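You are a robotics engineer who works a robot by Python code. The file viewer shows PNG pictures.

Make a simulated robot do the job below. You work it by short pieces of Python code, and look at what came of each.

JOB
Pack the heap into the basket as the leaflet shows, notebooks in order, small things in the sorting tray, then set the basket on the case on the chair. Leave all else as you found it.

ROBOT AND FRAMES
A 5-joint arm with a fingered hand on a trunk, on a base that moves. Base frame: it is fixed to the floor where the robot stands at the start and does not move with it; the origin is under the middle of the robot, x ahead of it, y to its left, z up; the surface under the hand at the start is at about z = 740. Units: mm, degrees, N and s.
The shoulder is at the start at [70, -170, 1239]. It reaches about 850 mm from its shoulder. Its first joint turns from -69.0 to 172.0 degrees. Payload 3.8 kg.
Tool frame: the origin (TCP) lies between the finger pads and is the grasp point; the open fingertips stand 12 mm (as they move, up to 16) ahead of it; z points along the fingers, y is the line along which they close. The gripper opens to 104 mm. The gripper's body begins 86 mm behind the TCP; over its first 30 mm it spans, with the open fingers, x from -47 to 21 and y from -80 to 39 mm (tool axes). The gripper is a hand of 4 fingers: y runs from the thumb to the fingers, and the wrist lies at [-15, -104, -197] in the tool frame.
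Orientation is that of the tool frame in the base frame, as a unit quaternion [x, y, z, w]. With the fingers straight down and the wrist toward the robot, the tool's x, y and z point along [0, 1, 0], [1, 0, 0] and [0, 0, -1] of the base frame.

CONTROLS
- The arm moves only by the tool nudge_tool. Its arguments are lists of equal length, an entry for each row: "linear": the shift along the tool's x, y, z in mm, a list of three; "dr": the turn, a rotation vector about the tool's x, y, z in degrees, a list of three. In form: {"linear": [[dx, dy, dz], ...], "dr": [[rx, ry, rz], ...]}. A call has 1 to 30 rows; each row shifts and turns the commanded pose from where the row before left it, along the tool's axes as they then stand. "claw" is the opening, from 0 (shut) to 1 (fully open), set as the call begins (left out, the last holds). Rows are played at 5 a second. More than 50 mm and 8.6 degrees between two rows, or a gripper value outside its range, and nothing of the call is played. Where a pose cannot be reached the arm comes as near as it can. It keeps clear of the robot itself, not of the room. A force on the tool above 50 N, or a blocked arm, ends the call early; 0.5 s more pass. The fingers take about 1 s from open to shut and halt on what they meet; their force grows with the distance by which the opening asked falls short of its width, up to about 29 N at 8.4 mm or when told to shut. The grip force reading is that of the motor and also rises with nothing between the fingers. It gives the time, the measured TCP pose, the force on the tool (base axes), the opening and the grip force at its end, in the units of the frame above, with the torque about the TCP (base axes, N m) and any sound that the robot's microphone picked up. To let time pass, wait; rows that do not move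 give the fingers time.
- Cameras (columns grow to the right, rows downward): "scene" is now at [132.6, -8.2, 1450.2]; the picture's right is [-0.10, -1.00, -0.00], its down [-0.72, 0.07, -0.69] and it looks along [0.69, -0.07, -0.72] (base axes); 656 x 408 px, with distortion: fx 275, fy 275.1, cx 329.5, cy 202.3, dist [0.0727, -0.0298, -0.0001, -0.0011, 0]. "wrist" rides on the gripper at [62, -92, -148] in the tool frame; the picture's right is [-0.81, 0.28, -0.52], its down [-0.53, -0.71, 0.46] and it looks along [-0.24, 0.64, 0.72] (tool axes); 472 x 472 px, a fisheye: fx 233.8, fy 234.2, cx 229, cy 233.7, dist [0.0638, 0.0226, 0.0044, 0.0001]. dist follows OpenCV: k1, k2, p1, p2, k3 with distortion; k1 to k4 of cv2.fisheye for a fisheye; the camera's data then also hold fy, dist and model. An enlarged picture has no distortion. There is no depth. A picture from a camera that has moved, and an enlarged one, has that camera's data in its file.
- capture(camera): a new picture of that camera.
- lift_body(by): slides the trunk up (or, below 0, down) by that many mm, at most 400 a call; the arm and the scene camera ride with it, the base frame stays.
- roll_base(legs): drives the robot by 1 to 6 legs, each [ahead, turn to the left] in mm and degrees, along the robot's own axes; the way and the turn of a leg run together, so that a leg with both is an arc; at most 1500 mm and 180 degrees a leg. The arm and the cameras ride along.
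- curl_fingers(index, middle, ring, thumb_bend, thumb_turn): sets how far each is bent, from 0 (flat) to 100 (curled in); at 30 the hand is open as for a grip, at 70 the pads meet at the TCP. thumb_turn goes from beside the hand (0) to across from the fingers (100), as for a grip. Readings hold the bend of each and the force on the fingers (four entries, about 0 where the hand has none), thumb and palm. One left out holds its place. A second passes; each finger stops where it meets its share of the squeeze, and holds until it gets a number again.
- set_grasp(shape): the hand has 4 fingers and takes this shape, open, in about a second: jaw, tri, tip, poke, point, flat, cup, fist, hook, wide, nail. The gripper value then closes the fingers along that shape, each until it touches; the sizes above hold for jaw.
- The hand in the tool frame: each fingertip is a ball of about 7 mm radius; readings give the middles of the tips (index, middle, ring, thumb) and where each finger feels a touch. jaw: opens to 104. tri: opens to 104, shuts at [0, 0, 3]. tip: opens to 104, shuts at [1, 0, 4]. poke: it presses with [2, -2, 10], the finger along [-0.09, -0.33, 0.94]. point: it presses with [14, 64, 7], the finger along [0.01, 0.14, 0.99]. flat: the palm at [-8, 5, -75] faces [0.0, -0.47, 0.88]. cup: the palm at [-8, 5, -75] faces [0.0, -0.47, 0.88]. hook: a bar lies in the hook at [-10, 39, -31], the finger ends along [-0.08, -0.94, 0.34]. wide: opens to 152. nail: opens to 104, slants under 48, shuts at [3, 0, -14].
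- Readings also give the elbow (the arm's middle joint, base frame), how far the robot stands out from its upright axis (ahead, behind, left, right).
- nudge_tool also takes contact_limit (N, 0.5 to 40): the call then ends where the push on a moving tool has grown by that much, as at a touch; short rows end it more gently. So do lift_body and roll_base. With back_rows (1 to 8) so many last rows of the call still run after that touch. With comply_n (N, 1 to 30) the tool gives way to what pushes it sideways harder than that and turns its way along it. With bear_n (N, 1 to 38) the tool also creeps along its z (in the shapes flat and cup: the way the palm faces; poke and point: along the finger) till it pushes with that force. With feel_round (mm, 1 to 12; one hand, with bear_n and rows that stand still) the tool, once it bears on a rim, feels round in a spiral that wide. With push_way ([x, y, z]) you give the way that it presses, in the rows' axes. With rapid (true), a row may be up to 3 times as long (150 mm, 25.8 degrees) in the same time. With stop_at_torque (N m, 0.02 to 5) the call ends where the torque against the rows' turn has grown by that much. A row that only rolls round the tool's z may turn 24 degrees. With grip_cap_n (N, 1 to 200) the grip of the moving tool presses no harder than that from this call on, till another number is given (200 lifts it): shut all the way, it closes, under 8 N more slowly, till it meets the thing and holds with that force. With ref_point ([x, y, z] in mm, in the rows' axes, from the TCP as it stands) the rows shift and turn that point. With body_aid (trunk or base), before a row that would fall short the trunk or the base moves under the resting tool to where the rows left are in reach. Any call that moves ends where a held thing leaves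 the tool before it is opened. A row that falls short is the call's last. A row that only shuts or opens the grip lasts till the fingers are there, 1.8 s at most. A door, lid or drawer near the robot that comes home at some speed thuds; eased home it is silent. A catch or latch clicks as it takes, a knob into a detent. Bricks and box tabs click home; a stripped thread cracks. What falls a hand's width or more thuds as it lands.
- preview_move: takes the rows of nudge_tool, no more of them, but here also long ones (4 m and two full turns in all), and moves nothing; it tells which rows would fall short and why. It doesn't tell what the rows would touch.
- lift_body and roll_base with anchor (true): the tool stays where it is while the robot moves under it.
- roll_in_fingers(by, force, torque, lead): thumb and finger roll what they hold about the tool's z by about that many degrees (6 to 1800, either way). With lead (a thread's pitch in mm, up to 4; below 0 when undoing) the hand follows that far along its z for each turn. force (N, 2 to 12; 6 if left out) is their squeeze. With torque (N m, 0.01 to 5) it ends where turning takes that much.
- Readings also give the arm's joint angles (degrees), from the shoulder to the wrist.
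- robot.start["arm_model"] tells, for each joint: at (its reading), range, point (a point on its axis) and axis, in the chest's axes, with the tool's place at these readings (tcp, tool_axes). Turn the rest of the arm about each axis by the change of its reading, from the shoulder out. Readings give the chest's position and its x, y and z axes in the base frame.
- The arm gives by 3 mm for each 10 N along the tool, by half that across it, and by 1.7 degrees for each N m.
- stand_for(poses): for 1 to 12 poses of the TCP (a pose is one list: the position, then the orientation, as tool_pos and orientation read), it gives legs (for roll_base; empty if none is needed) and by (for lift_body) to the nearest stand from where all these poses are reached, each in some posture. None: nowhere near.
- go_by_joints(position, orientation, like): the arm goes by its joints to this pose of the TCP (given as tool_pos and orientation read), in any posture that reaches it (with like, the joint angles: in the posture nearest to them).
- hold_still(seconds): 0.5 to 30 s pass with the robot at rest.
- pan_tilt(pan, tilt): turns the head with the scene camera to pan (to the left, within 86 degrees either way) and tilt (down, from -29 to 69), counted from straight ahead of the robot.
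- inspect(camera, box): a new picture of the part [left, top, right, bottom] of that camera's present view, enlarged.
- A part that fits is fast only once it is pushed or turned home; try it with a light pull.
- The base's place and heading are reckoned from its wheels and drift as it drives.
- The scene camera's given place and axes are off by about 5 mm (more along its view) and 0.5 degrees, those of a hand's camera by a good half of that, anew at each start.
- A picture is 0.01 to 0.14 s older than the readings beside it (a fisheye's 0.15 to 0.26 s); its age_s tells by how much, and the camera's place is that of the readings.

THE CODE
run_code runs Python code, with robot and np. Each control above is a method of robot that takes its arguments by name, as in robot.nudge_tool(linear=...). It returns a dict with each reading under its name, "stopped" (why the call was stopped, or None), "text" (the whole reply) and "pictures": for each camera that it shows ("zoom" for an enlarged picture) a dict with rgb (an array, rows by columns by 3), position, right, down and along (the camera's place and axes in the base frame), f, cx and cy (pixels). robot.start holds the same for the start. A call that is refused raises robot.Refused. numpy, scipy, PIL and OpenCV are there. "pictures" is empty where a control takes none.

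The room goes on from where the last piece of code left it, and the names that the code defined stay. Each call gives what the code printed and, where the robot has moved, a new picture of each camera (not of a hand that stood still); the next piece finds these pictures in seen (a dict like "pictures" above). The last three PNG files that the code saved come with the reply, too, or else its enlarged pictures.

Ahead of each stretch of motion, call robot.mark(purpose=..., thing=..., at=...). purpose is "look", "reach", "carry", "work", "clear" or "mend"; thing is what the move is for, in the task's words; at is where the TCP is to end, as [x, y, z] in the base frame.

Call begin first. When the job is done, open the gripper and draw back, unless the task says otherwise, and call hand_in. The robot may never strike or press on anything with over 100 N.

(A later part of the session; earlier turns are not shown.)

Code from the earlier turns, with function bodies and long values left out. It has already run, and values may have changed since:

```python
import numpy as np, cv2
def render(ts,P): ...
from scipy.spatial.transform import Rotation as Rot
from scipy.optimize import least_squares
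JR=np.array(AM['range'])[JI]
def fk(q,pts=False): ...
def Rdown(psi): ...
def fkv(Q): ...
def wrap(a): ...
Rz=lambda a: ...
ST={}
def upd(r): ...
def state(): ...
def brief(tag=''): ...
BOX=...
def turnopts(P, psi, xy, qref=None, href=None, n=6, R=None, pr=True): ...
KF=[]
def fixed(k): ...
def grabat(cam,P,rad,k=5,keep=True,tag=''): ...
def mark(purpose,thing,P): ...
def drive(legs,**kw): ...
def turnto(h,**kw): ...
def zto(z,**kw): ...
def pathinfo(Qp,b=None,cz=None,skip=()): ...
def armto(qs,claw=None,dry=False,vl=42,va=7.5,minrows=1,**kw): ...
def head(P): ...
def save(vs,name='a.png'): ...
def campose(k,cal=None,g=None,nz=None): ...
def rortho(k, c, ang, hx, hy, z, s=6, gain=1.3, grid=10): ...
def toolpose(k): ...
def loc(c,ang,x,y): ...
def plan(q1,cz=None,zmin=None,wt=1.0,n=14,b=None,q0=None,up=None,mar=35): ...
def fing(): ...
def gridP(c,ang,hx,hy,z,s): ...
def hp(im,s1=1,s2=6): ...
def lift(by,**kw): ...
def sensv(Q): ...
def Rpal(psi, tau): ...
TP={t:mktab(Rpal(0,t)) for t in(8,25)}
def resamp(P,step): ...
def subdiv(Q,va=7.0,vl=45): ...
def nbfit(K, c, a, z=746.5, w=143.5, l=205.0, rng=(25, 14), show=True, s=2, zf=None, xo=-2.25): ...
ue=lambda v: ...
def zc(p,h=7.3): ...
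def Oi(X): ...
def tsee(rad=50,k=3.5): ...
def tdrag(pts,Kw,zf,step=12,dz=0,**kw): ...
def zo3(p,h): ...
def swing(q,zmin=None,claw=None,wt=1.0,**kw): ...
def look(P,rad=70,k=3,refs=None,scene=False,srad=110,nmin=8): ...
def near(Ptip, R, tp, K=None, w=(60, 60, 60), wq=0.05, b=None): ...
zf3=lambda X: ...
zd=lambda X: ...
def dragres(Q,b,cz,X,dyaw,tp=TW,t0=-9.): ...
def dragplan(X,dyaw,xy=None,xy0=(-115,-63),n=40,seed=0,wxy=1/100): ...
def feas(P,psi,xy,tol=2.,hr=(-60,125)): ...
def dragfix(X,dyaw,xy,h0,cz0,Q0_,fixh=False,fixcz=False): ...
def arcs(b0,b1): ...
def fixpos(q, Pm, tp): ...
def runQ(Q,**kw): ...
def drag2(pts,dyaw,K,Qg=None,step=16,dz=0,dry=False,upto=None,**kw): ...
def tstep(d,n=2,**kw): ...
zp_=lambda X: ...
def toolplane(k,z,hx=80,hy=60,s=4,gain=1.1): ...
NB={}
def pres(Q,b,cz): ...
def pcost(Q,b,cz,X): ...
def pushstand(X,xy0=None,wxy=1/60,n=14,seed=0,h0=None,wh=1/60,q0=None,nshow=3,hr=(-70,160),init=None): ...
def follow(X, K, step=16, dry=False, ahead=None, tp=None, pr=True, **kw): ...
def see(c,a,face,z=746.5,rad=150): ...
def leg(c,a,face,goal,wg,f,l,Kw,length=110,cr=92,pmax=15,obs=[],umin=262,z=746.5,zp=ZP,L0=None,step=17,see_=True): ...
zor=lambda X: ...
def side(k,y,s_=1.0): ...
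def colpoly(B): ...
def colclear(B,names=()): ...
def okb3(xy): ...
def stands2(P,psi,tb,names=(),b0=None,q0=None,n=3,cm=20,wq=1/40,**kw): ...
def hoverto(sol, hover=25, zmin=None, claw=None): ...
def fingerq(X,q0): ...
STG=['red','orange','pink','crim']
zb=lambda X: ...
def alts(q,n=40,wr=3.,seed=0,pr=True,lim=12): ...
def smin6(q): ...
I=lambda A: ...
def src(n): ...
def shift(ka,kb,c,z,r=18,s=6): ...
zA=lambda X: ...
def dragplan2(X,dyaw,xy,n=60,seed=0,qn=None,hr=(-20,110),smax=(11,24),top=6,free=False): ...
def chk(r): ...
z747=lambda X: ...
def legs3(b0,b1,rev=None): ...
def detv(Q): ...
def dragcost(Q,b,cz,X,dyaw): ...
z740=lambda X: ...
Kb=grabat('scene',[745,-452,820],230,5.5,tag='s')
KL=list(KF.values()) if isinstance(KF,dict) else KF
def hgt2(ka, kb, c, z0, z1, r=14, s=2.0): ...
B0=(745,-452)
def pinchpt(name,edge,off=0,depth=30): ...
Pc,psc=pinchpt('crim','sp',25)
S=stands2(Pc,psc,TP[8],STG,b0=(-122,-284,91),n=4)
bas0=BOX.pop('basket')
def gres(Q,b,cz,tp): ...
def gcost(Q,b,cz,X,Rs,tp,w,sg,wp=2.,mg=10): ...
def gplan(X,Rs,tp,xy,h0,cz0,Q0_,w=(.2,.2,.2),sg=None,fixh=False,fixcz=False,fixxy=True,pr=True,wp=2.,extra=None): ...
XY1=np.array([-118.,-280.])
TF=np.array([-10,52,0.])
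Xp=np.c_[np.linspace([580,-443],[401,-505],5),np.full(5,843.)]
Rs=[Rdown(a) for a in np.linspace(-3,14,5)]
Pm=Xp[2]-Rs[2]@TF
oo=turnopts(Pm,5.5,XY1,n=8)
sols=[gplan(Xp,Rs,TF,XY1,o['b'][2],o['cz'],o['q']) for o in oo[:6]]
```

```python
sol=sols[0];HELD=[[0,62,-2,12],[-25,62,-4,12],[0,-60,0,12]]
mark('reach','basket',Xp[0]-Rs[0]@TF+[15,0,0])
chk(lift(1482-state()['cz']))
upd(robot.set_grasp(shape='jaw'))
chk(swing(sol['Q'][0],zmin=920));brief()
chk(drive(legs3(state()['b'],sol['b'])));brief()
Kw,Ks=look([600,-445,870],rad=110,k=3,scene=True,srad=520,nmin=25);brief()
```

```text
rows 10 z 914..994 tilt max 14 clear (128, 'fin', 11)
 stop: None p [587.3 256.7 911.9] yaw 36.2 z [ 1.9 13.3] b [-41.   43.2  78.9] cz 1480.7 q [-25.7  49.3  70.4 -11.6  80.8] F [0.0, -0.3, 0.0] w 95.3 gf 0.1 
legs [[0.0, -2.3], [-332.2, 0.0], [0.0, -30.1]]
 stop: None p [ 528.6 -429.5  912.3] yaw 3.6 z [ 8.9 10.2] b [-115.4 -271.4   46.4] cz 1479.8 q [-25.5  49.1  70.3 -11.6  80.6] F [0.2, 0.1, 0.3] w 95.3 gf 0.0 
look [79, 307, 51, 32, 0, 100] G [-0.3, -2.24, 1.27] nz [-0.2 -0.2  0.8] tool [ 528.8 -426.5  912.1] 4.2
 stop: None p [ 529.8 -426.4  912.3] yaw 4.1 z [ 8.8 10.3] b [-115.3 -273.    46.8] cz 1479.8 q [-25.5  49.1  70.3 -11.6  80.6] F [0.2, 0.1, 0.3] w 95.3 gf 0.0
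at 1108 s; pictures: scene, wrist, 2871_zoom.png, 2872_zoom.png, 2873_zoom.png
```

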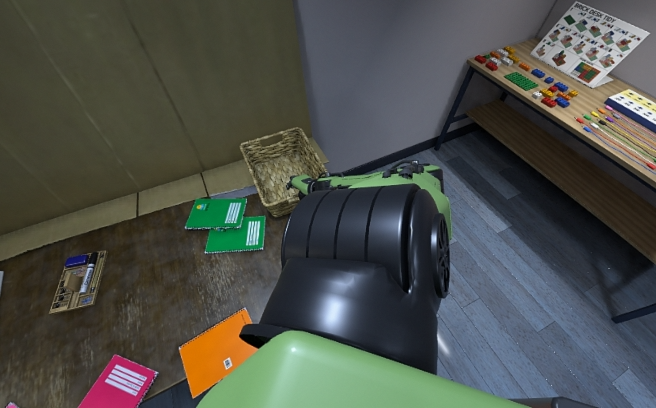

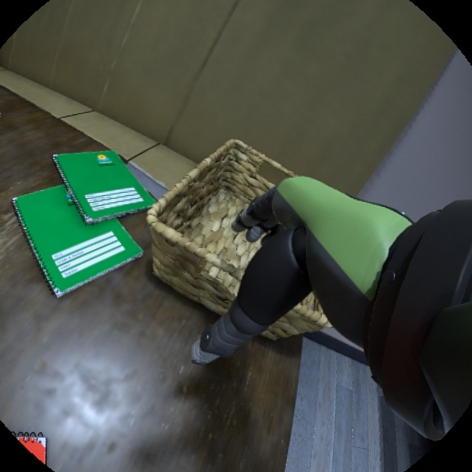

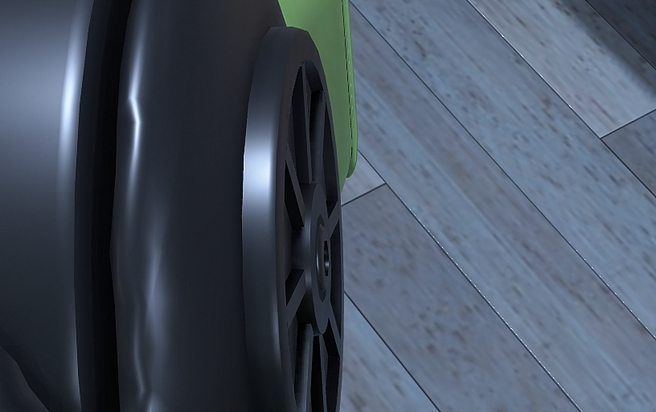

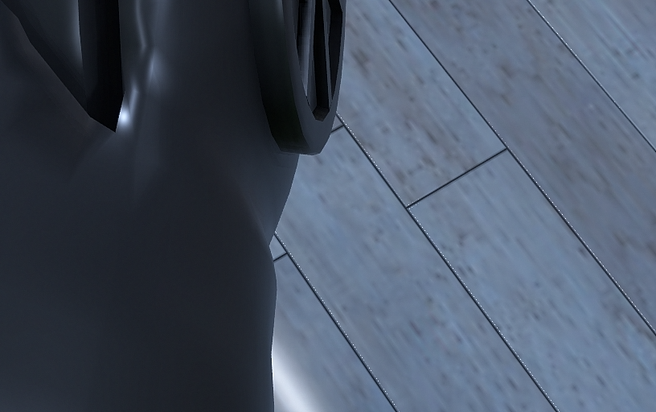

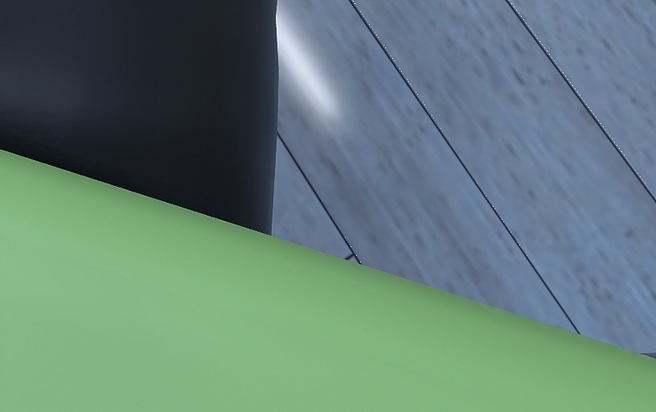

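```python
Kw2=grabat('wrist',[740,-440,820],220,3,tag='w');Ks2=grabat('scene',[745,-452,820],230,5.5,tag='s')
for name,xy_,z,zr in (('near',(-177,60),880,(845,900)),('nearL',(-172,120),880,(845,900)),('right',(60,-131),880,(845,900)),('far',(166,-20),880,(845,900)),('farR',(160,-120),880,(845,900)),('left',(0,130),880,(845,900)),('left2',(100,130),880,(845,900)),('floor1',(100,-40),748,(738,780)),('floor2',(0,-20),748,(738,780)),('floor3',(130,-80),748,(738,780)),('floor4',(100,20),748,(738,780))):
    c=np.r_[loc(B0,-3,*xy_),z];o_=[hgt2(Kb,k,c,*zr,r=9 if z>800 else 20) for k in (Ks2,Kw2)]
    print(name,[(np.round(Rz(3)@(p-[745,-452,0])).astype(int).tolist(),s_) for p,s_ in o_])
save([rortho(k,B0,-3,220,180,868,s=1.6,grid=20) for k in (Kb,Ks2,Kw2)],'b.png')
```

```text
near [([-169, 53, 870], 0.55), ([-169, 54, 871], 0.64)]
nearL [([-163, 113, 869], 0.52), ([-162, 113, 868], 0.45)]
right [([77, -145, 866], 0.35), ([54, -126, 885], 0.18)]
far [([173, -24, 875], 0.65), ([212, -47, 847], 0.3)]
farR [([174, -130, 870], 0.78), ([137, -103, 897], 0.22)]
left [([7, 126, 874], 0.39), ([8, 126, 873], 0.4)]
left2 [([109, 126, 873], 0.4), ([143, 110, 846], 0.57)]
floor1 [([96, -37, 752], 0.69), ([76, -24, 771], 0.07)]
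floor2 [([-1, -19, 749], 0.21), ([-3, -18, 751], 0.74)]
floor3 [([126, -77, 752], 0.79), ([138, -85, 741], 0.24)]
floor4 [([96, 23, 752], 0.7), ([95, 23, 753], 0.27)]
at 1114 s; pictures: b.png
```

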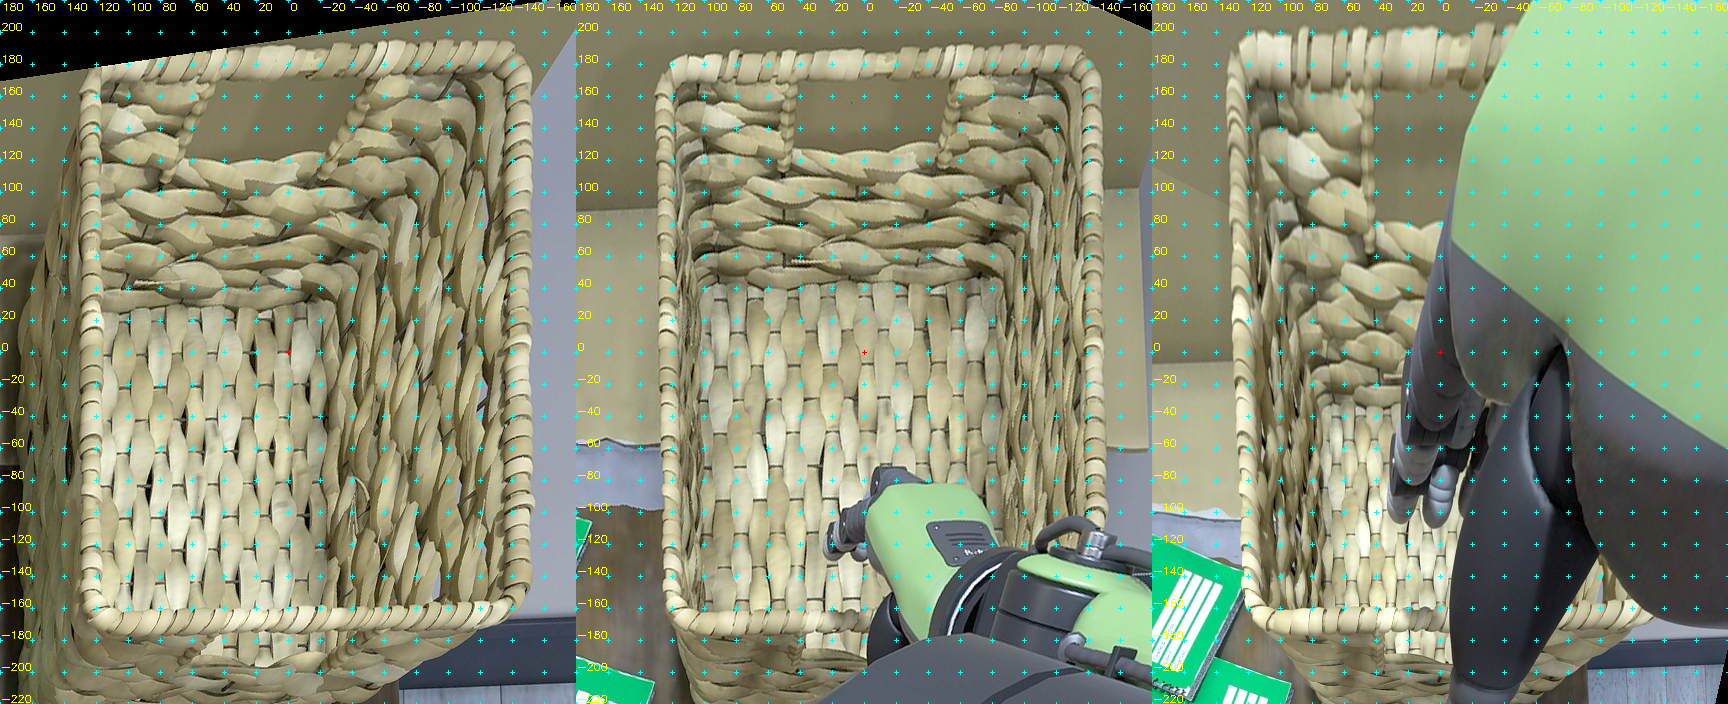

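```python
BK=dict(c=loc(B0,-3,7,-8.5),a=-3.)
save([rortho(k,BK['c'],-3,200,150,752,s=2.5,grid=20) for k in (Kb,Ks2)],'b.png')
pt,Rt=toolpose(Kw2);print('fingers',[np.round(Rz(3)@(pt+Rt@np.array(t)-np.r_[BK['c'],0])) for t in ST['r']['fingertips']])
```

```text
fingers [array([-167.,   37.,  919.]), array([-164.,   20.,  916.]), array([-163.,    3.,  916.]), array([-283.,   16.,  900.])]
at 1114 s; pictures: b.png
```

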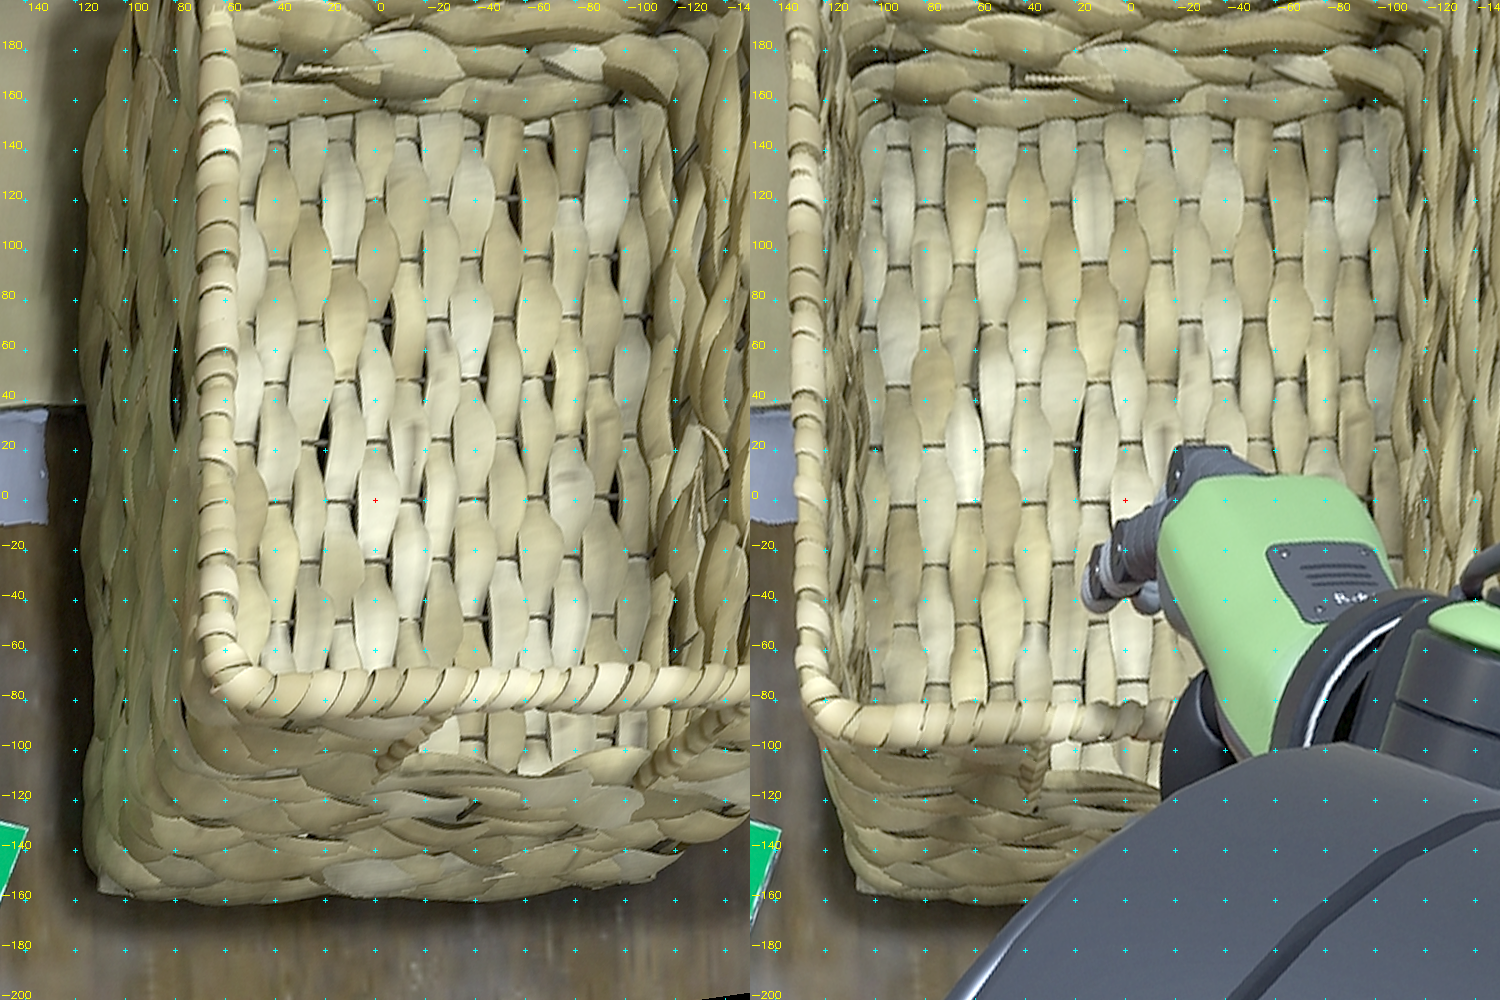

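```python
def simpull(hk,end,cr=120,n=60):
    c=np.array(BK['c'],float);a=BK['a'];p0=loc(c,a,*hk);d=(np.array(end)-p0)/n;gap=1e9
    for i in range(n):
        r=(Rz(a)@[hk[0],hk[1],0])[:2];m=np.array([-r[1],r[0]]);v=np.linalg.solve(np.eye(2)+np.outer(m,m)/cr**2,d);c=c+v;a+=np.degrees(m@v/cr**2)
        gap=min(gap,(Rz(-a)@np.r_[np.array([631,-318])-c,0])[1]-116)
    return np.round(c),round(a,1),round(gap),np.round(loc(c,a,-158,-116)),np.round(loc(c,a,-158,116))
for hk,end in (((-161,28),(415,-470)),((-161,28),(415,-480)),((-161,45),(412,-455))):
    print(hk,end,simpull(hk,end,105),simpull(hk,end,140))
TM=np.array([-11,59,4.]);s=state()
Xp=np.c_[np.vstack([loc(BK['c'],-3,-146,28),np.linspace(loc(BK['c'],-3,-163,28),[415,-475],5)]),np.full(6,849.)];Rs=[Rdown(a) for a in [-3]+list(np.linspace(-3,12,5))]
sol=gplan(Xp,Rs,TM,s['b'][:2],s['b'][2],1402,sols[0]['Q'][[0,-1]],fixh=True);print(np.round(sol['Q']),np.round(sol['e']))
```

```text
(-161, 28) (415, -470) (array([ 578., -464.]), np.float64(11.8), 17, array([ 447., -610.]), array([ 400., -383.])) (array([ 578., -470.]), np.float64(9.8), 21, array([ 443., -611.]), array([ 403., -383.]))
(-161, 28) (415, -480) (array([ 578., -470.]), np.float64(13.5), 19, array([ 452., -619.]), array([ 397., -394.])) (array([ 578., -476.]), np.float64(11.3), 21, array([ 446., -621.]), array([ 401., -393.]))
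(-161, 45) (412, -455) (array([ 579., -456.]), np.float64(15.1), 4, array([ 457., -610.]), array([ 397., -386.])) (array([ 579., -463.]), np.float64(12.8), 14, array([ 451., -611.]), array([ 399., -385.]))
c17.2 b [-115.3 -273.    46.8] cz1400 q0 [-24.  50.  69. -11.  80.] q1 [-58.  63. 107. -42.  95.] err 0.0 rot0 [-11.  11.  -8.] rot1 [ 8. -6.  5.] max [11. 11.  8.] det -7..-5 s15/57
[[-24.  50.  69. -11.  80.]
 [-27.  51.  74. -14.  83.]
 [-37.  55.  85. -23.  88.]
 [-45.  59.  94. -30.  91.]
 [-53.  63. 100. -35.  95.]
 [-58.  63. 107. -42.  95.]] [[-11.  11.  -8.]
 [ -9.  11.  -8.]
 [ -5.   6.  -5.]
 [ -0.   1.  -1.]
 [  4.  -2.   1.]
 [  8.  -6.   5.]]
at 1114 s; pictures: none, as the robot has not moved
```

```python
def densify(Q,tp,step=14,astep=4.,qstep=5.,ease=True):
    p,R,_=fkv(Q);X=p+R@np.array(tp,float);ang=np.degrees(np.linalg.norm(Rot.from_matrix(R[1:]@R[:-1].transpose(0,2,1)).as_rotvec(),axis=1))
    L=np.r_[0,np.cumsum(np.maximum(np.maximum(np.linalg.norm(np.diff(X,axis=0),axis=1)/step,ang/astep),np.abs(np.diff(Q,axis=0)).max(1)/qstep)+1e-6)];n=max(2,int(np.ceil(L[-1]+1.4*ease)));w=np.ones(n)
    if n>=4 and ease: w[[0,-1]]=.45;w[[1,-2]]=.8
    t=np.cumsum(w)/w.sum()*L[-1];I=lambda A:np.array([np.interp(t,L,A[:,j]) for j in range(A.shape[1])]).T
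    return np.array([fixpos(q,x,np.array(tp,float)) for q,x in zip(I(Q),I(X))])
def grun(Q,tp,step=14,astep=4.,**kw):
    Qd_=densify(np.vstack([state()['q'],Q]),tp,step,astep);r=runQ(Qd_,**kw);print('rows',len(Qd_),'dq end',np.round(state()['q']-Q[-1],1));brief();return r
chk(armto(sol['Q'][0]));s=state();chk(lift(849+12-(s['p']+s['R']@TM)[2]));lift(-12,contact_limit=4);brief();fing()
Kw=look([590,-440,860],rad=70,k=3);pt,Rt=toolpose(Kw);print('fingers',[np.round(Rz(3)@(pt+Rt@np.array(t)-np.r_[BK['c'],0])) for t in ST['r']['fingertips']])
```

```text
rows 2 z 911..923 tilt max 15 clear (34, 'basket', 12)
 stop: None p [ 545.9 -419.3  844. ] yaw 4.3 z [10.4 11.3] b [-116.6 -272.5   46.8] cz 1402.6 q [-23.4  49.5  68.7 -10.1  80.1] F [0.7, 0.2, 1.0] w 95.2 gf 0.0 
  ff [1.3, 0.1, 0.0, 0.1, 0.1, 0.0] touch [[7.7, 47.8, -15.8], None, None, None] tips [5.7, 60.5, 2.0] [0.6, -60.2, 1.5]
look [5, 0, 0] G [-0.43, -2.22, 1.27] nz [-0.2  0.  -0. ] tool [ 547.4 -420.4  843.6] 4.5
fingers [array([-148.,   43.,  855.]), array([-146.,   27.,  850.]), array([-145.,   10.,  850.]), array([-264.,   23.,  830.])]
at 1122 s; pictures: scene, wrist, 2892_zoom.png, 2893_zoom.png, 2894_zoom.png
```

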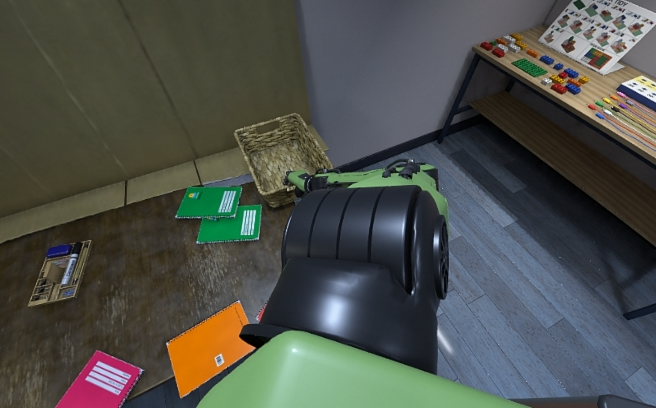

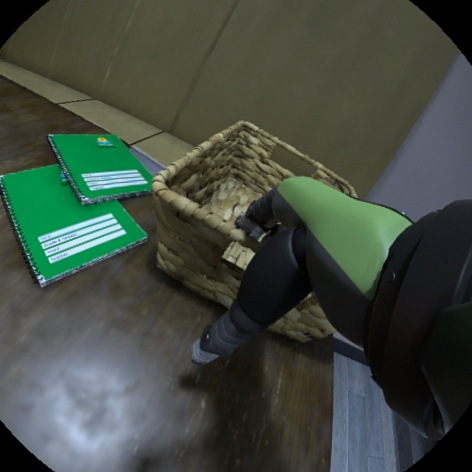

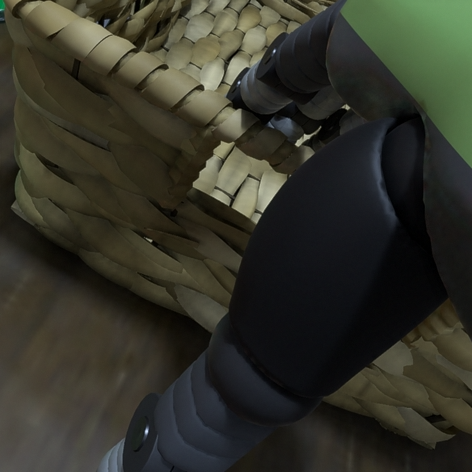

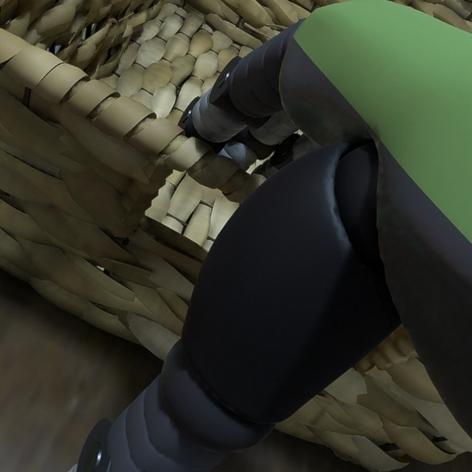

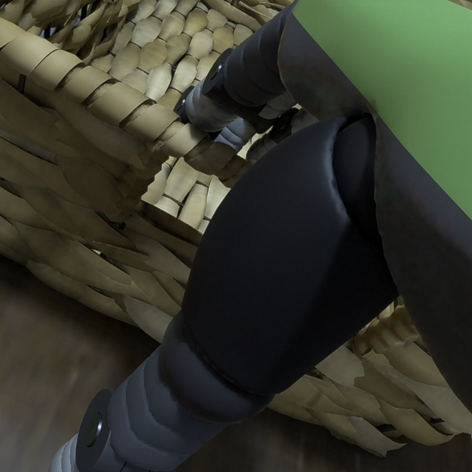

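```python
s=state();x0=s['p']+s['R']@TM
Xp=np.c_[np.linspace(x0[:2],[421,-472],6),np.full(6,x0[2])];Rs=[Rdown(a) for a in np.linspace(-3,12,6)]
sol=gplan(Xp,Rs,TM,s['b'][:2],s['b'][2],s['cz'],sol['Q'],fixh=True,fixcz=True)
mark('work','basket',Xp[-1]-Rs[-1]@TM)
r=grun(sol['Q'][1:4],TM,contact_limit=14);fing()
Ks2=grabat('scene',[640,-460,820],230,5.5,tag='s');Kw2=grabat('wrist',[640,-400,820],200,2.5,tag='w')
save([rortho(k,(640,-460),0,220,200,868,s=1.6,grid=20) for k in (Ks2,Kw2)],'b.png')
```

```text
c13.1 b [-116.7 -272.4   46.8] cz1403 q0 [-24.  50.  69. -10.  80.] q1 [-57.  63. 105. -40.  94.] err 0.0 rot0 [-11.  11.  -8.] rot1 [ 8. -5.  4.] max [11. 11.  8.] det -7..-4 s15/58
rows 10 dq end [ 0.4 -0.5 -0.1 -0.3 -0.5]
 stop: None p [ 434.2 -448.9  854. ] yaw 5.9 z [-0.4  0.1] b [-116.6 -272.4   46.8] cz 1402.6 q [-45.5  58.5  94.2 -31.4  90.2] F [0.4, -1.0, 0.5] w 94.8 gf 0.1 
  ff [0.6, 0.1, 0.0, 0.0, 0.1, 0.0] touch [[6.7, 39.7, -11.9], None, None, None] tips [4.6, 48.5, 5.4] [1.1, -59.8, 1.1]
at 1132 s; pictures: scene, wrist, b.png
```

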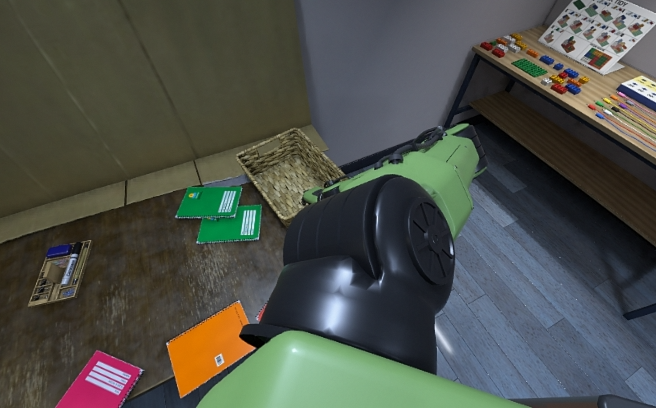

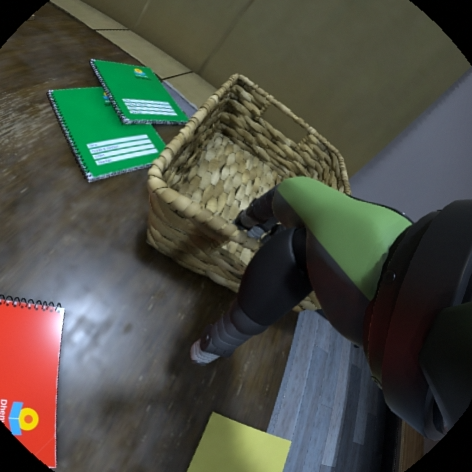

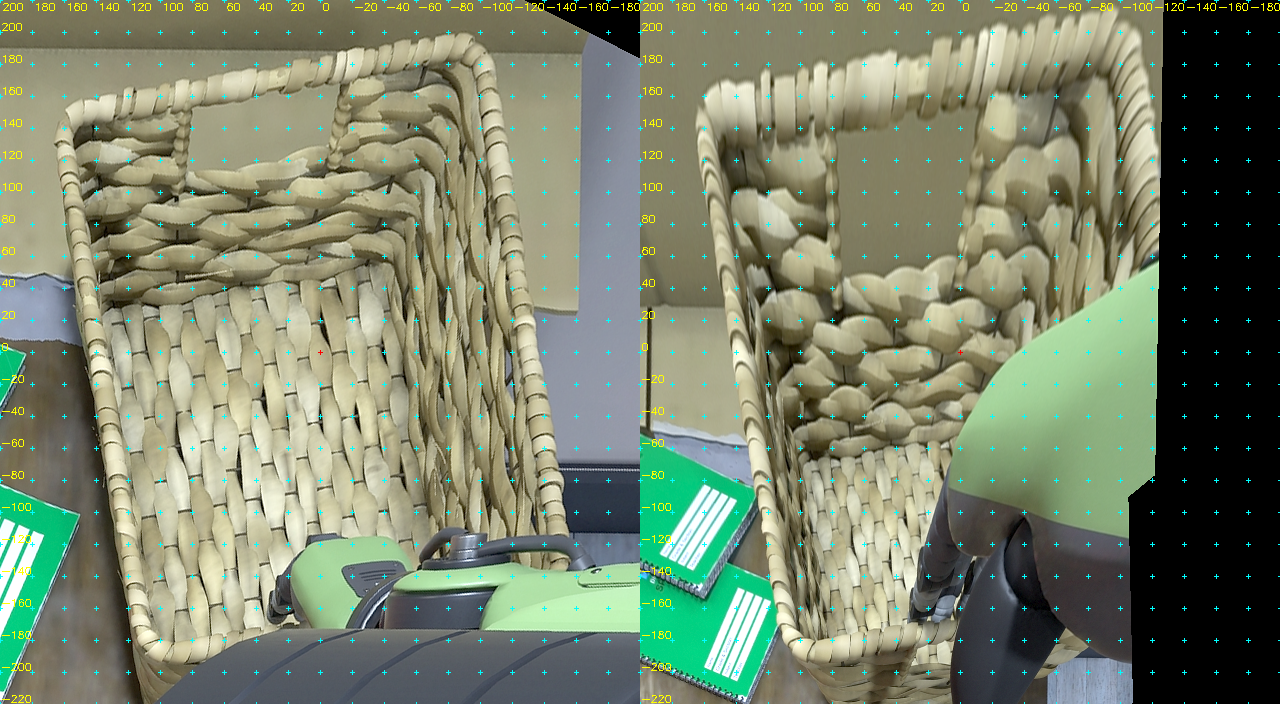

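```python
s=state();x0=s['p']+s['R']@TM;print(x0)
Xp=np.c_[np.linspace(x0[:2],[421,-467],4),np.full(4,x0[2])];Rs=[Rdown(a) for a in np.linspace(8,13,4)]
sol=gplan(Xp,Rs,TM,s['b'][:2],s['b'][2],s['cz'],sol['Q'][3:],fixh=True,fixcz=True)
r=grun(sol['Q'][1:],TM,contact_limit=14);fing()
Ks2=grabat('scene',[580,-460,820],230,5.5,tag='s');Kw2=grabat('wrist',[580,-400,820],200,2.5,tag='w')
save([rortho(k,(578,-465),13,220,200,868,s=1.6,grid=20) for k in (Ks2,Kw2)],'b.png')
```

```text
[ 494.  -453.8  849.6]
c3.4 b [-116.6 -272.4   46.8] cz1403 q0 [-47.  60.  94. -29.  90.] q1 [-57.  63. 105. -39.  93.] err 0.0 rot0 [1. 0. 0.] rot1 [ 8. -5.  4.] max [8. 5. 4.] det -8..-6 s12/35
rows 7 dq end [-0.7  1.2  0.2  0.2  1.2]
 stop: None p [ 362.5 -465.1  859.7] yaw 9.3 z [-6.8 -6.1] b [-117.1 -272.8   46.8] cz 1399.2 q [-58.1  64.7 105.6 -38.6  94.6] F [1.1, 0.0, 0.2] w 95.3 gf 0.0 
  ff [1.5, 0.0, 0.0, 0.1, 0.1, 0.0] touch [[6.4, 42.3, -0.5], None, None, None] tips [4.9, 47.9, 4.9] [1.1, -59.8, 1.1]
at 1142 s; pictures: scene, wrist, b.png
```

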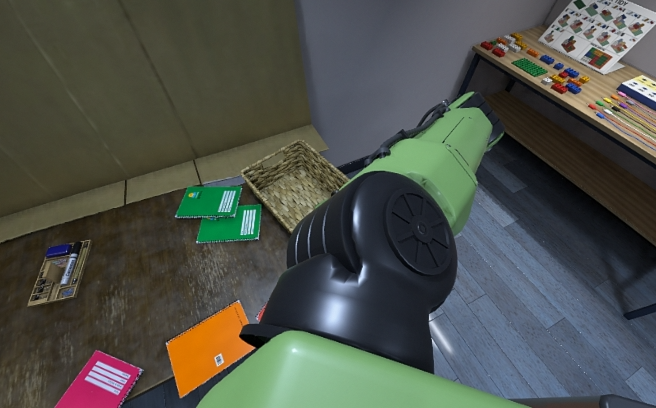

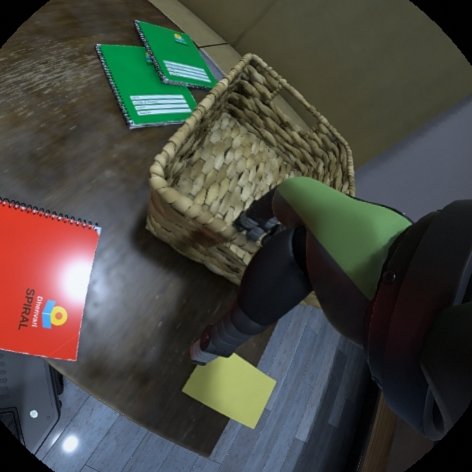

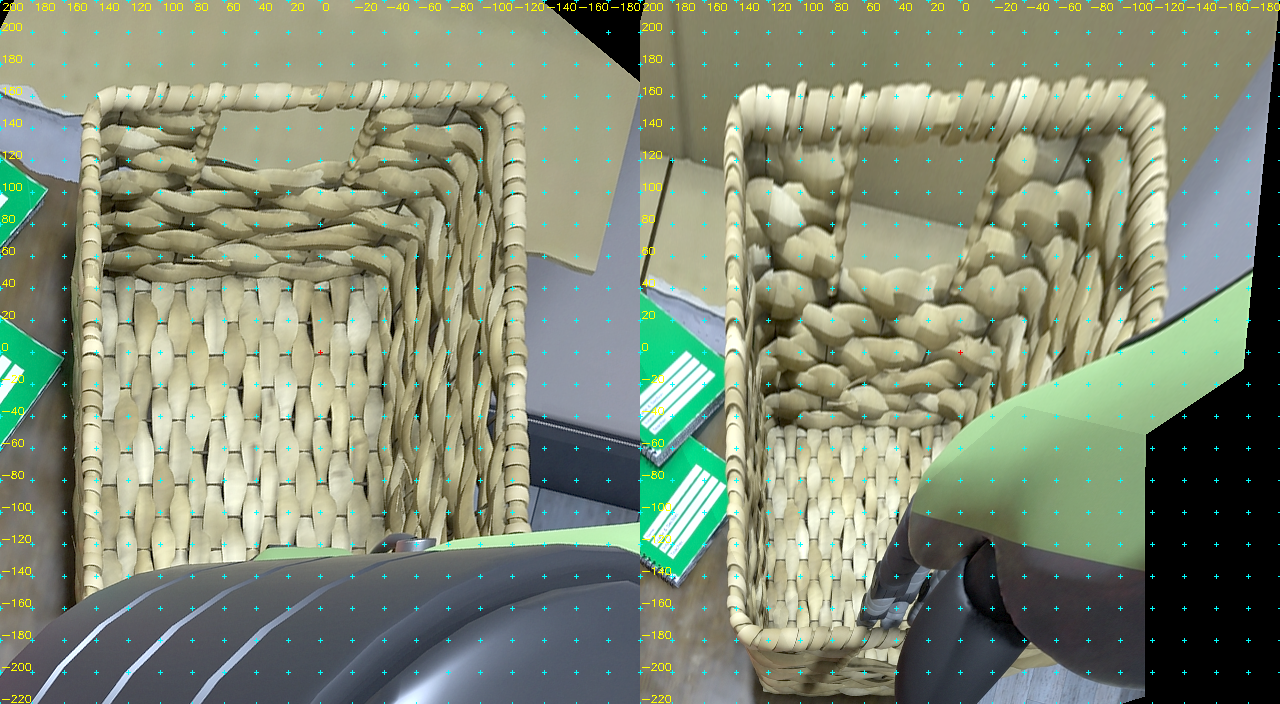

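```python
mark('clear','basket',state()['p']+[15,3,75])
s=state();x0=s['p']+s['R']@TM
g=gplan([x0+[16,4,0]],[s['R']],TM,s['b'][:2],s['b'][2],s['cz'],s['q'],fixh=True,fixcz=True,sg=0);chk(grun(g['Q'],TM));fing()
chk(lift(80));brief();fing()
BK=dict(c=np.array([566.,-457]),a=13.4);BOX['basket']=([365,-632,740],[770,-283,875])
Kw2=grabat('wrist',[560,-420,820],220,2.5,tag='w')
save([rortho(Kw2,BK['c'],BK['a'],220,200,866,s=1.6,grid=20),rortho(Kw2,BK['c'],BK['a'],220,200,750,s=1.6,grid=20)],'b.png')
def pinchplan(P,psi,xy,h0,cz0,q0,back=42,tau=8,**kw):
    R=Rpal(psi,tau);d=np.array([np.cos(np.radians(psi)),np.sin(np.radians(psi)),0]);X=np.array([P-d*back,P-d*back/2,P])
    return gplan(X,[R]*3,np.zeros(3),np.array(xy,float),h0,cz0,q0,w=np.array([[.15]*3,[.25]*3,[2.]*3]),**kw)
Pc,psc=pinchpt('crim','sp',22,24);print(Pc,psc)
sc=pinchplan(Pc,psc,state()['b'][:2],126,1173,[-38,55,114,-82,-66.]);print(colclear(np.array([sc['b']]),STG))
```

```text
c0.1 b [-117.1 -272.8   46.8] cz1399 q0 [-56.  64. 103. -37.  93.] q1 [-56.  64. 103. -37.  93.] err 0.0 rot0 [-2.  0. -0.] rot1 [-2.  0. -0.] max [2. 0. 0.] det -7..-7 s11/26
rows 3 dq end [-0.2  0.3  0.4 -0.4  0.3]
 stop: None p [ 377.4 -461.1  860.3] yaw 9.7 z [-5.3 -5.6] b [-117.2 -272.8   46.8] cz 1399.2 q [-55.9  64.1 103.9 -37.4  93.1] F [-0.6, -0.1, 1.2] w 97.8 gf 0.1 
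  ff [0.0, 0.1, 0.1, 0.0, 0.1, 0.0] touch None tips [5.8, 59.2, 3.0] [-0.1, -59.8, 0.8]
 stop: None p [ 378.  -462.   941.4] yaw 9.7 z [-5.3 -5.6] b [-117.6 -272.    46.8] cz 1480.7 q [-56.   64.3 103.9 -37.4  93.4] F [0.1, 1.1, 0.6] w 97.8 gf 0.0 
  ff [0.0, 0.0, 0.1, 0.0, 0.1, 0.1] touch None tips [5.8, 59.2, 3.0] [-0.1, -59.8, 0.8]
[196.4 225.5 743.2] 44.69359434210523
c0.2 b [-117.6 -272.   138. ] cz1206 q0 [-54.  54. 116. -82. -46.] q1 [-56.  59. 110. -76. -42.] err 0.0 rot0 [-3.  1. -0.] rot1 [ 0. -0.  0.] max [3. 1. 0.] det 11..12 s9/23
[46.9]
at 1147 s; pictures: scene, wrist, b.png
```

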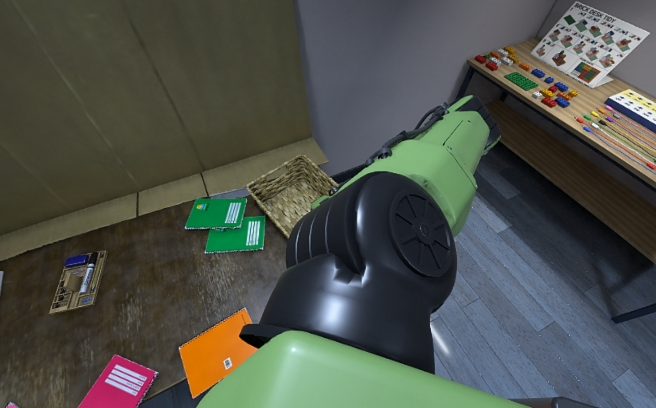

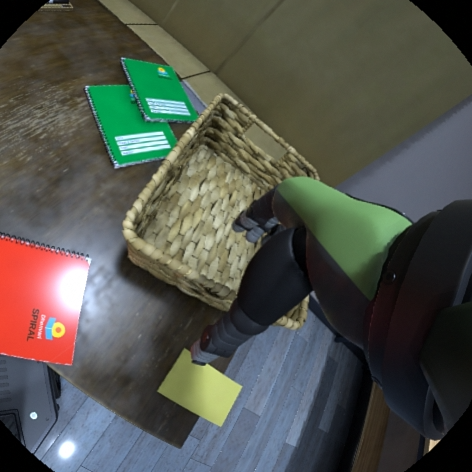

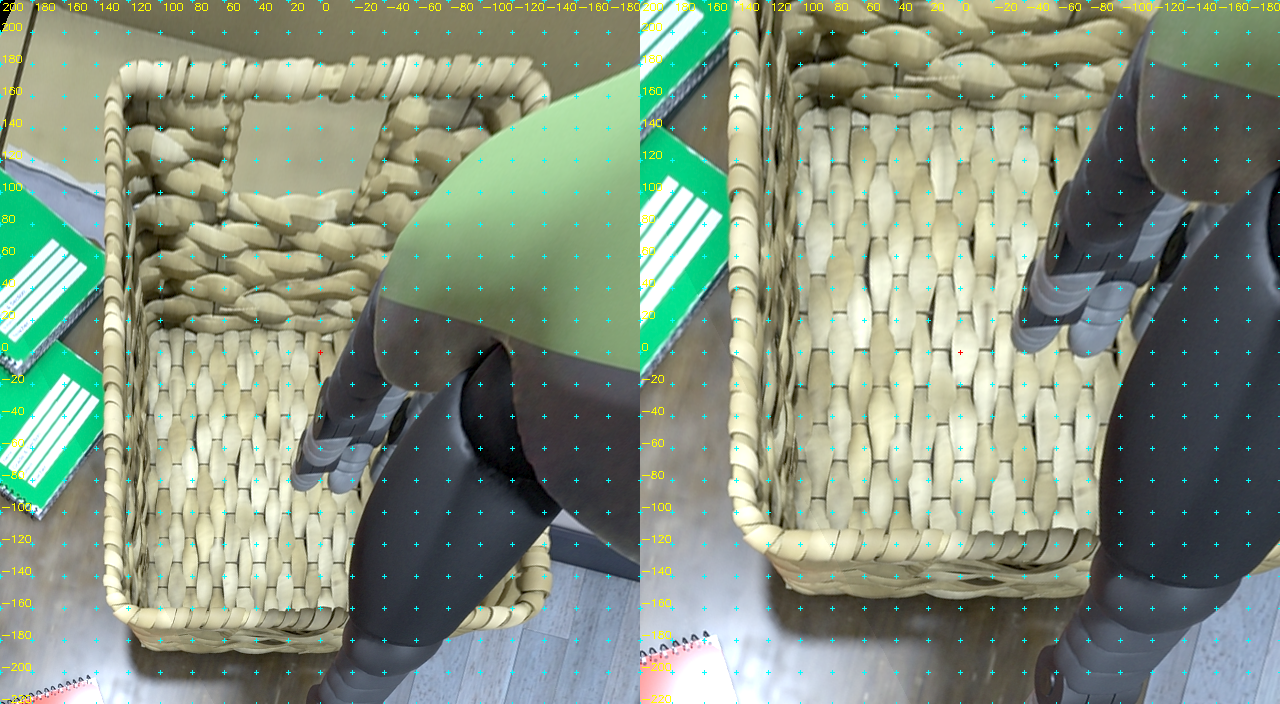

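```python
BK=dict(c=loc(BK['c'],13.4,1,-2),a=13.3)
sc=pinchplan(Pc,psc,state()['b'][:2],125,1173,[-38,55,114,-82,-66.],fixh=True);print(colclear(np.array([sc['b']]),STG))
HELD=[[0,40,-10,16],[-25,40,-10,16],[0,-35,0,12]]
W=plan(sc['Q'][0],zmin=945,wt=0.0);pathinfo(W);p_,R_,_=fkv(W);s=state();print(np.round((p_@Rz(s['b'][2]).T+[s['b'][0],s['b'][1],s['cz']])[::4]))
armto(W,dry=True)
```

```text
c0.3 b [-117.6 -272.   125. ] cz1161 q0 [-39.  52. 124. -90. -67.] q1 [-40.  56. 118. -85. -64.] err 0.0 rot0 [-4.  0.  0.] rot1 [ 0. -0.  0.] max [4. 0. 0.] det 11..12 s5/20
[79.4]
rows 23 z 944..1063 tilt max 78 clear (73, 'basket', 12)
[[ 379. -460.  944.]
 [ 384. -459.  960.]
 [ 389. -458.  980.]
 [ 392. -458. 1001.]
 [ 394. -457. 1024.]
 [ 397. -456. 1047.]]
rows 21 z 941..1063 tilt max 78 clear (70, 'basket', 12)
every row is in reach
fingertips at the last pose, as now bent (base frame): [[207.0, -560.0, 1004.0], [221.0, -550.0, 1004.0], [233.0, -538.0, 1004.0], [225.0, -575.0, 1121.0]]
at 1149 s; pictures: scene, wrist
```

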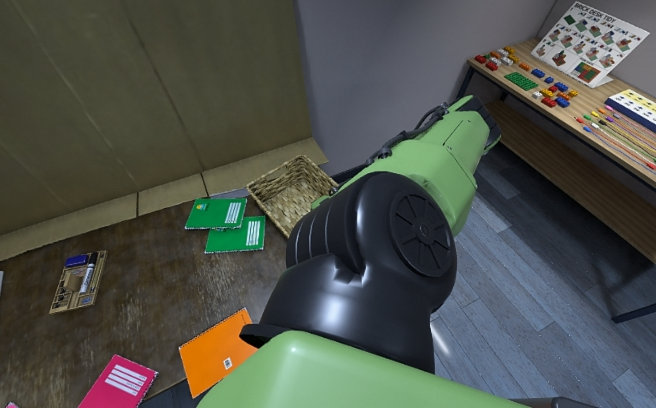

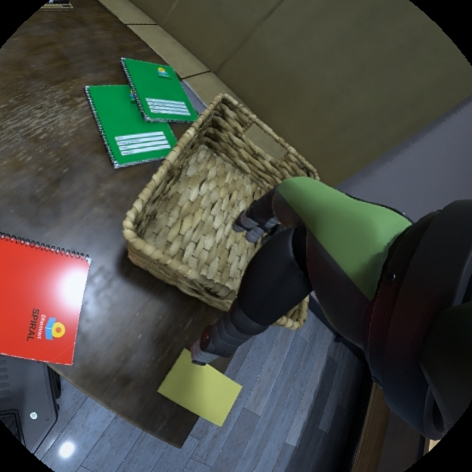

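```python
mark('reach','crimson notebook',Pc)
chk(armto(W,claw=0.45));brief()
chk(turnto(124.3));chk(zto(835));brief();fing()
head([300,100,740])
Kw,Ks=look([240,230,745],rad=120,k=2.5,scene=True,srad=520,nmin=25);brief()
c_,a_=nbfit(Kw,*NB['crim'])
```

```text
rows 21 z 941..1063 tilt max 78 clear (70, 'basket', 12)
 stop: None p [ 399.2 -455.7 1061.1] yaw 146.1 z [ 46.6 -31.1] b [-117.6 -271.7   46.8] cz 1480.7 q [-39.6  51.9 124.5 -90.1 -66.9] F [0.6, -0.2, -0.6] w 46.6 gf 0.1 
 stop: None p [161.4 200.5 834.7] yaw -135.7 z [39.5 39.7] b [-117.3 -272.8  125.7] cz 1253.4 q [-39.3  51.8 124.3 -90.1 -67. ] F [0.3, 0.0, -0.1] w 46.6 gf 0.1 
  ff [0.1, 0.0, 0.0, 0.0, 0.0, 0.0] touch None tips [6.0, 29.8, 4.1] [-0.5, -32.3, 2.6]
look [92, 314, 0, 25, 121, 415] G [5.43, -5.26, -0.03] nz [-0.4 -0.2 -1. ] tool [172.3 192.2 834. ] -136.5
 stop: None p [172.2 193.4 834.2] yaw -136.8 z [40.4 38.9] b [-117.4 -273.   124.5] cz 1253.4 q [-39.4  51.7 124.3 -90.  -67. ] F [0.1, 0.2, 0.8] w 46.6 gf 0.1 
nbfit [249.7 243.6] -136.1 score 0.50
at 1163 s; pictures: scene, wrist, a.png
```

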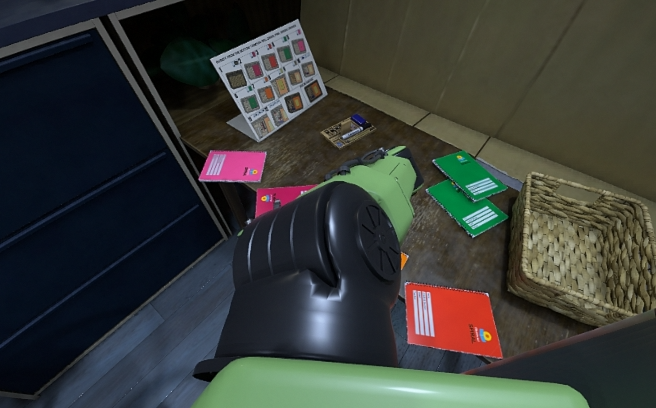

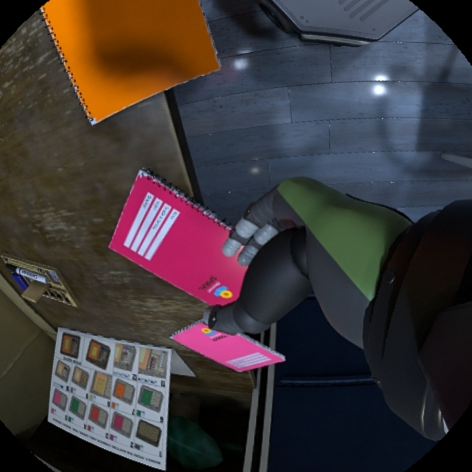

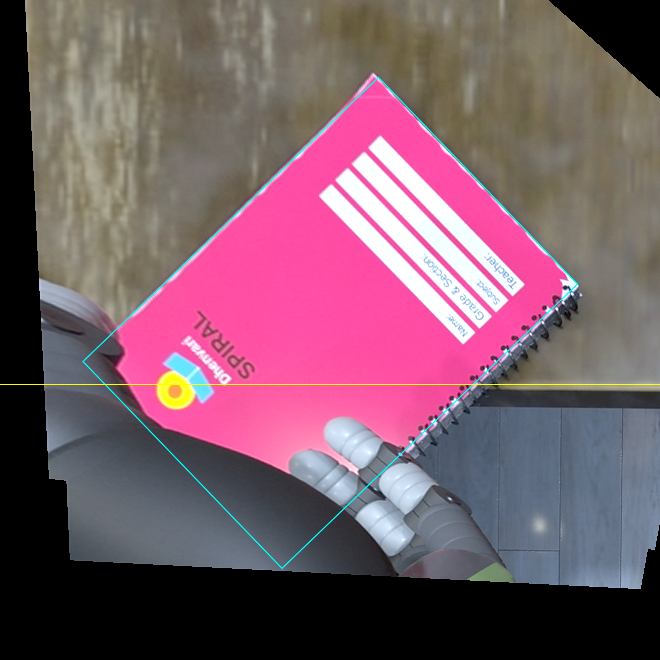

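```python
def moff(K=None):
    s=state();pm,Rm=fk(s['q']);C=Rz(s['b'][2]);p0,R0=(s['p'],s['R']) if K is None else toolpose(K)
    p0=np.r_[p0[:2],(p0[2]+s['p'][2])/2]
    return p0-(C@pm+[s['b'][0],s['b'][1],s['cz']]),R0@(C@Rm).T
def pinch2(P,psi,K,cz0,back=42,tau=8):
    s=state();dp,dR=moff(K);R=dR.T@Rpal(psi,tau);d=np.array([np.cos(np.radians(psi)),np.sin(np.radians(psi)),0]);X=np.array([P-d*back,P-d*back/2,P])-dp
    return gplan(X,[R]*3,np.zeros(3),s['b'][:2],s['b'][2],cz0,s['q'],w=np.array([[.15]*3,[.25]*3,[2.]*3]),fixh=True)
NB['crim']=(c_,a_);Pc,psc=pinchpt('crim','sp',22,24);print(Pc,psc,moff(Kw)[0])
sc=pinch2(Pc,psc,Kw,1161)
chk(armto(sc['Q'][0]));chk(lift(sc['cz']+45-state()['cz']));lift(-45,contact_limit=3);brief();fing()
Kw=look(Pc,rad=70,k=3.5);pt,Rt=toolpose(Kw);print([np.round(Rz(-psc)@(pt+Rt@np.array(t)-Pc),1) for t in ST['r']['fingertips']])
save([rortho(Kw,Pc[:2],psc,70,70,746.5,s=5,grid=10)],'a.png')
```

```text
[198.4 224.8 743.2] 43.88478664566918 [ 1.  -0.  -0.7]
c0.3 b [-117.4 -273.   124.5] cz1160 q0 [-38.  51. 124. -91. -68.] q1 [-39.  56. 118. -86. -65.] err 0.0 rot0 [-4.  0.  0.] rot1 [ 0. -0.  0.] max [4. 0. 0.] det 11..12 s5/21
rows 2 z 835..837 tilt max 78 clear (76, 'desk', 12)
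 stop: None p [167.2 196.7 744.2] yaw -136.7 z [40.2 39.1] b [-117.4 -273.4  124.5] cz 1161.1 q [-38.1  51.1 124.3 -90.8 -68.1] F [0.1, 0.2, 0.4] w 46.6 gf 0.1 
  ff [0.0, 0.0, 0.1, 0.0, 0.1, 0.0] touch None tips [6.0, 29.8, 4.1] [-0.5, -32.3, 2.6]
look [19, 13, 19] G [5.46, -5.43, -0.01] nz [ 0.  -0.2 -0.1] tool [168.6 195.4 744. ] -136.6
[array([-43.9,  -6.6, -29.3]), array([-43.7,  10.9, -30.1]), array([-47.8,  26.5, -29.5]), array([-32.8,  -0.2,  31.9])]
at 1168 s; pictures: scene, wrist, a.png
```

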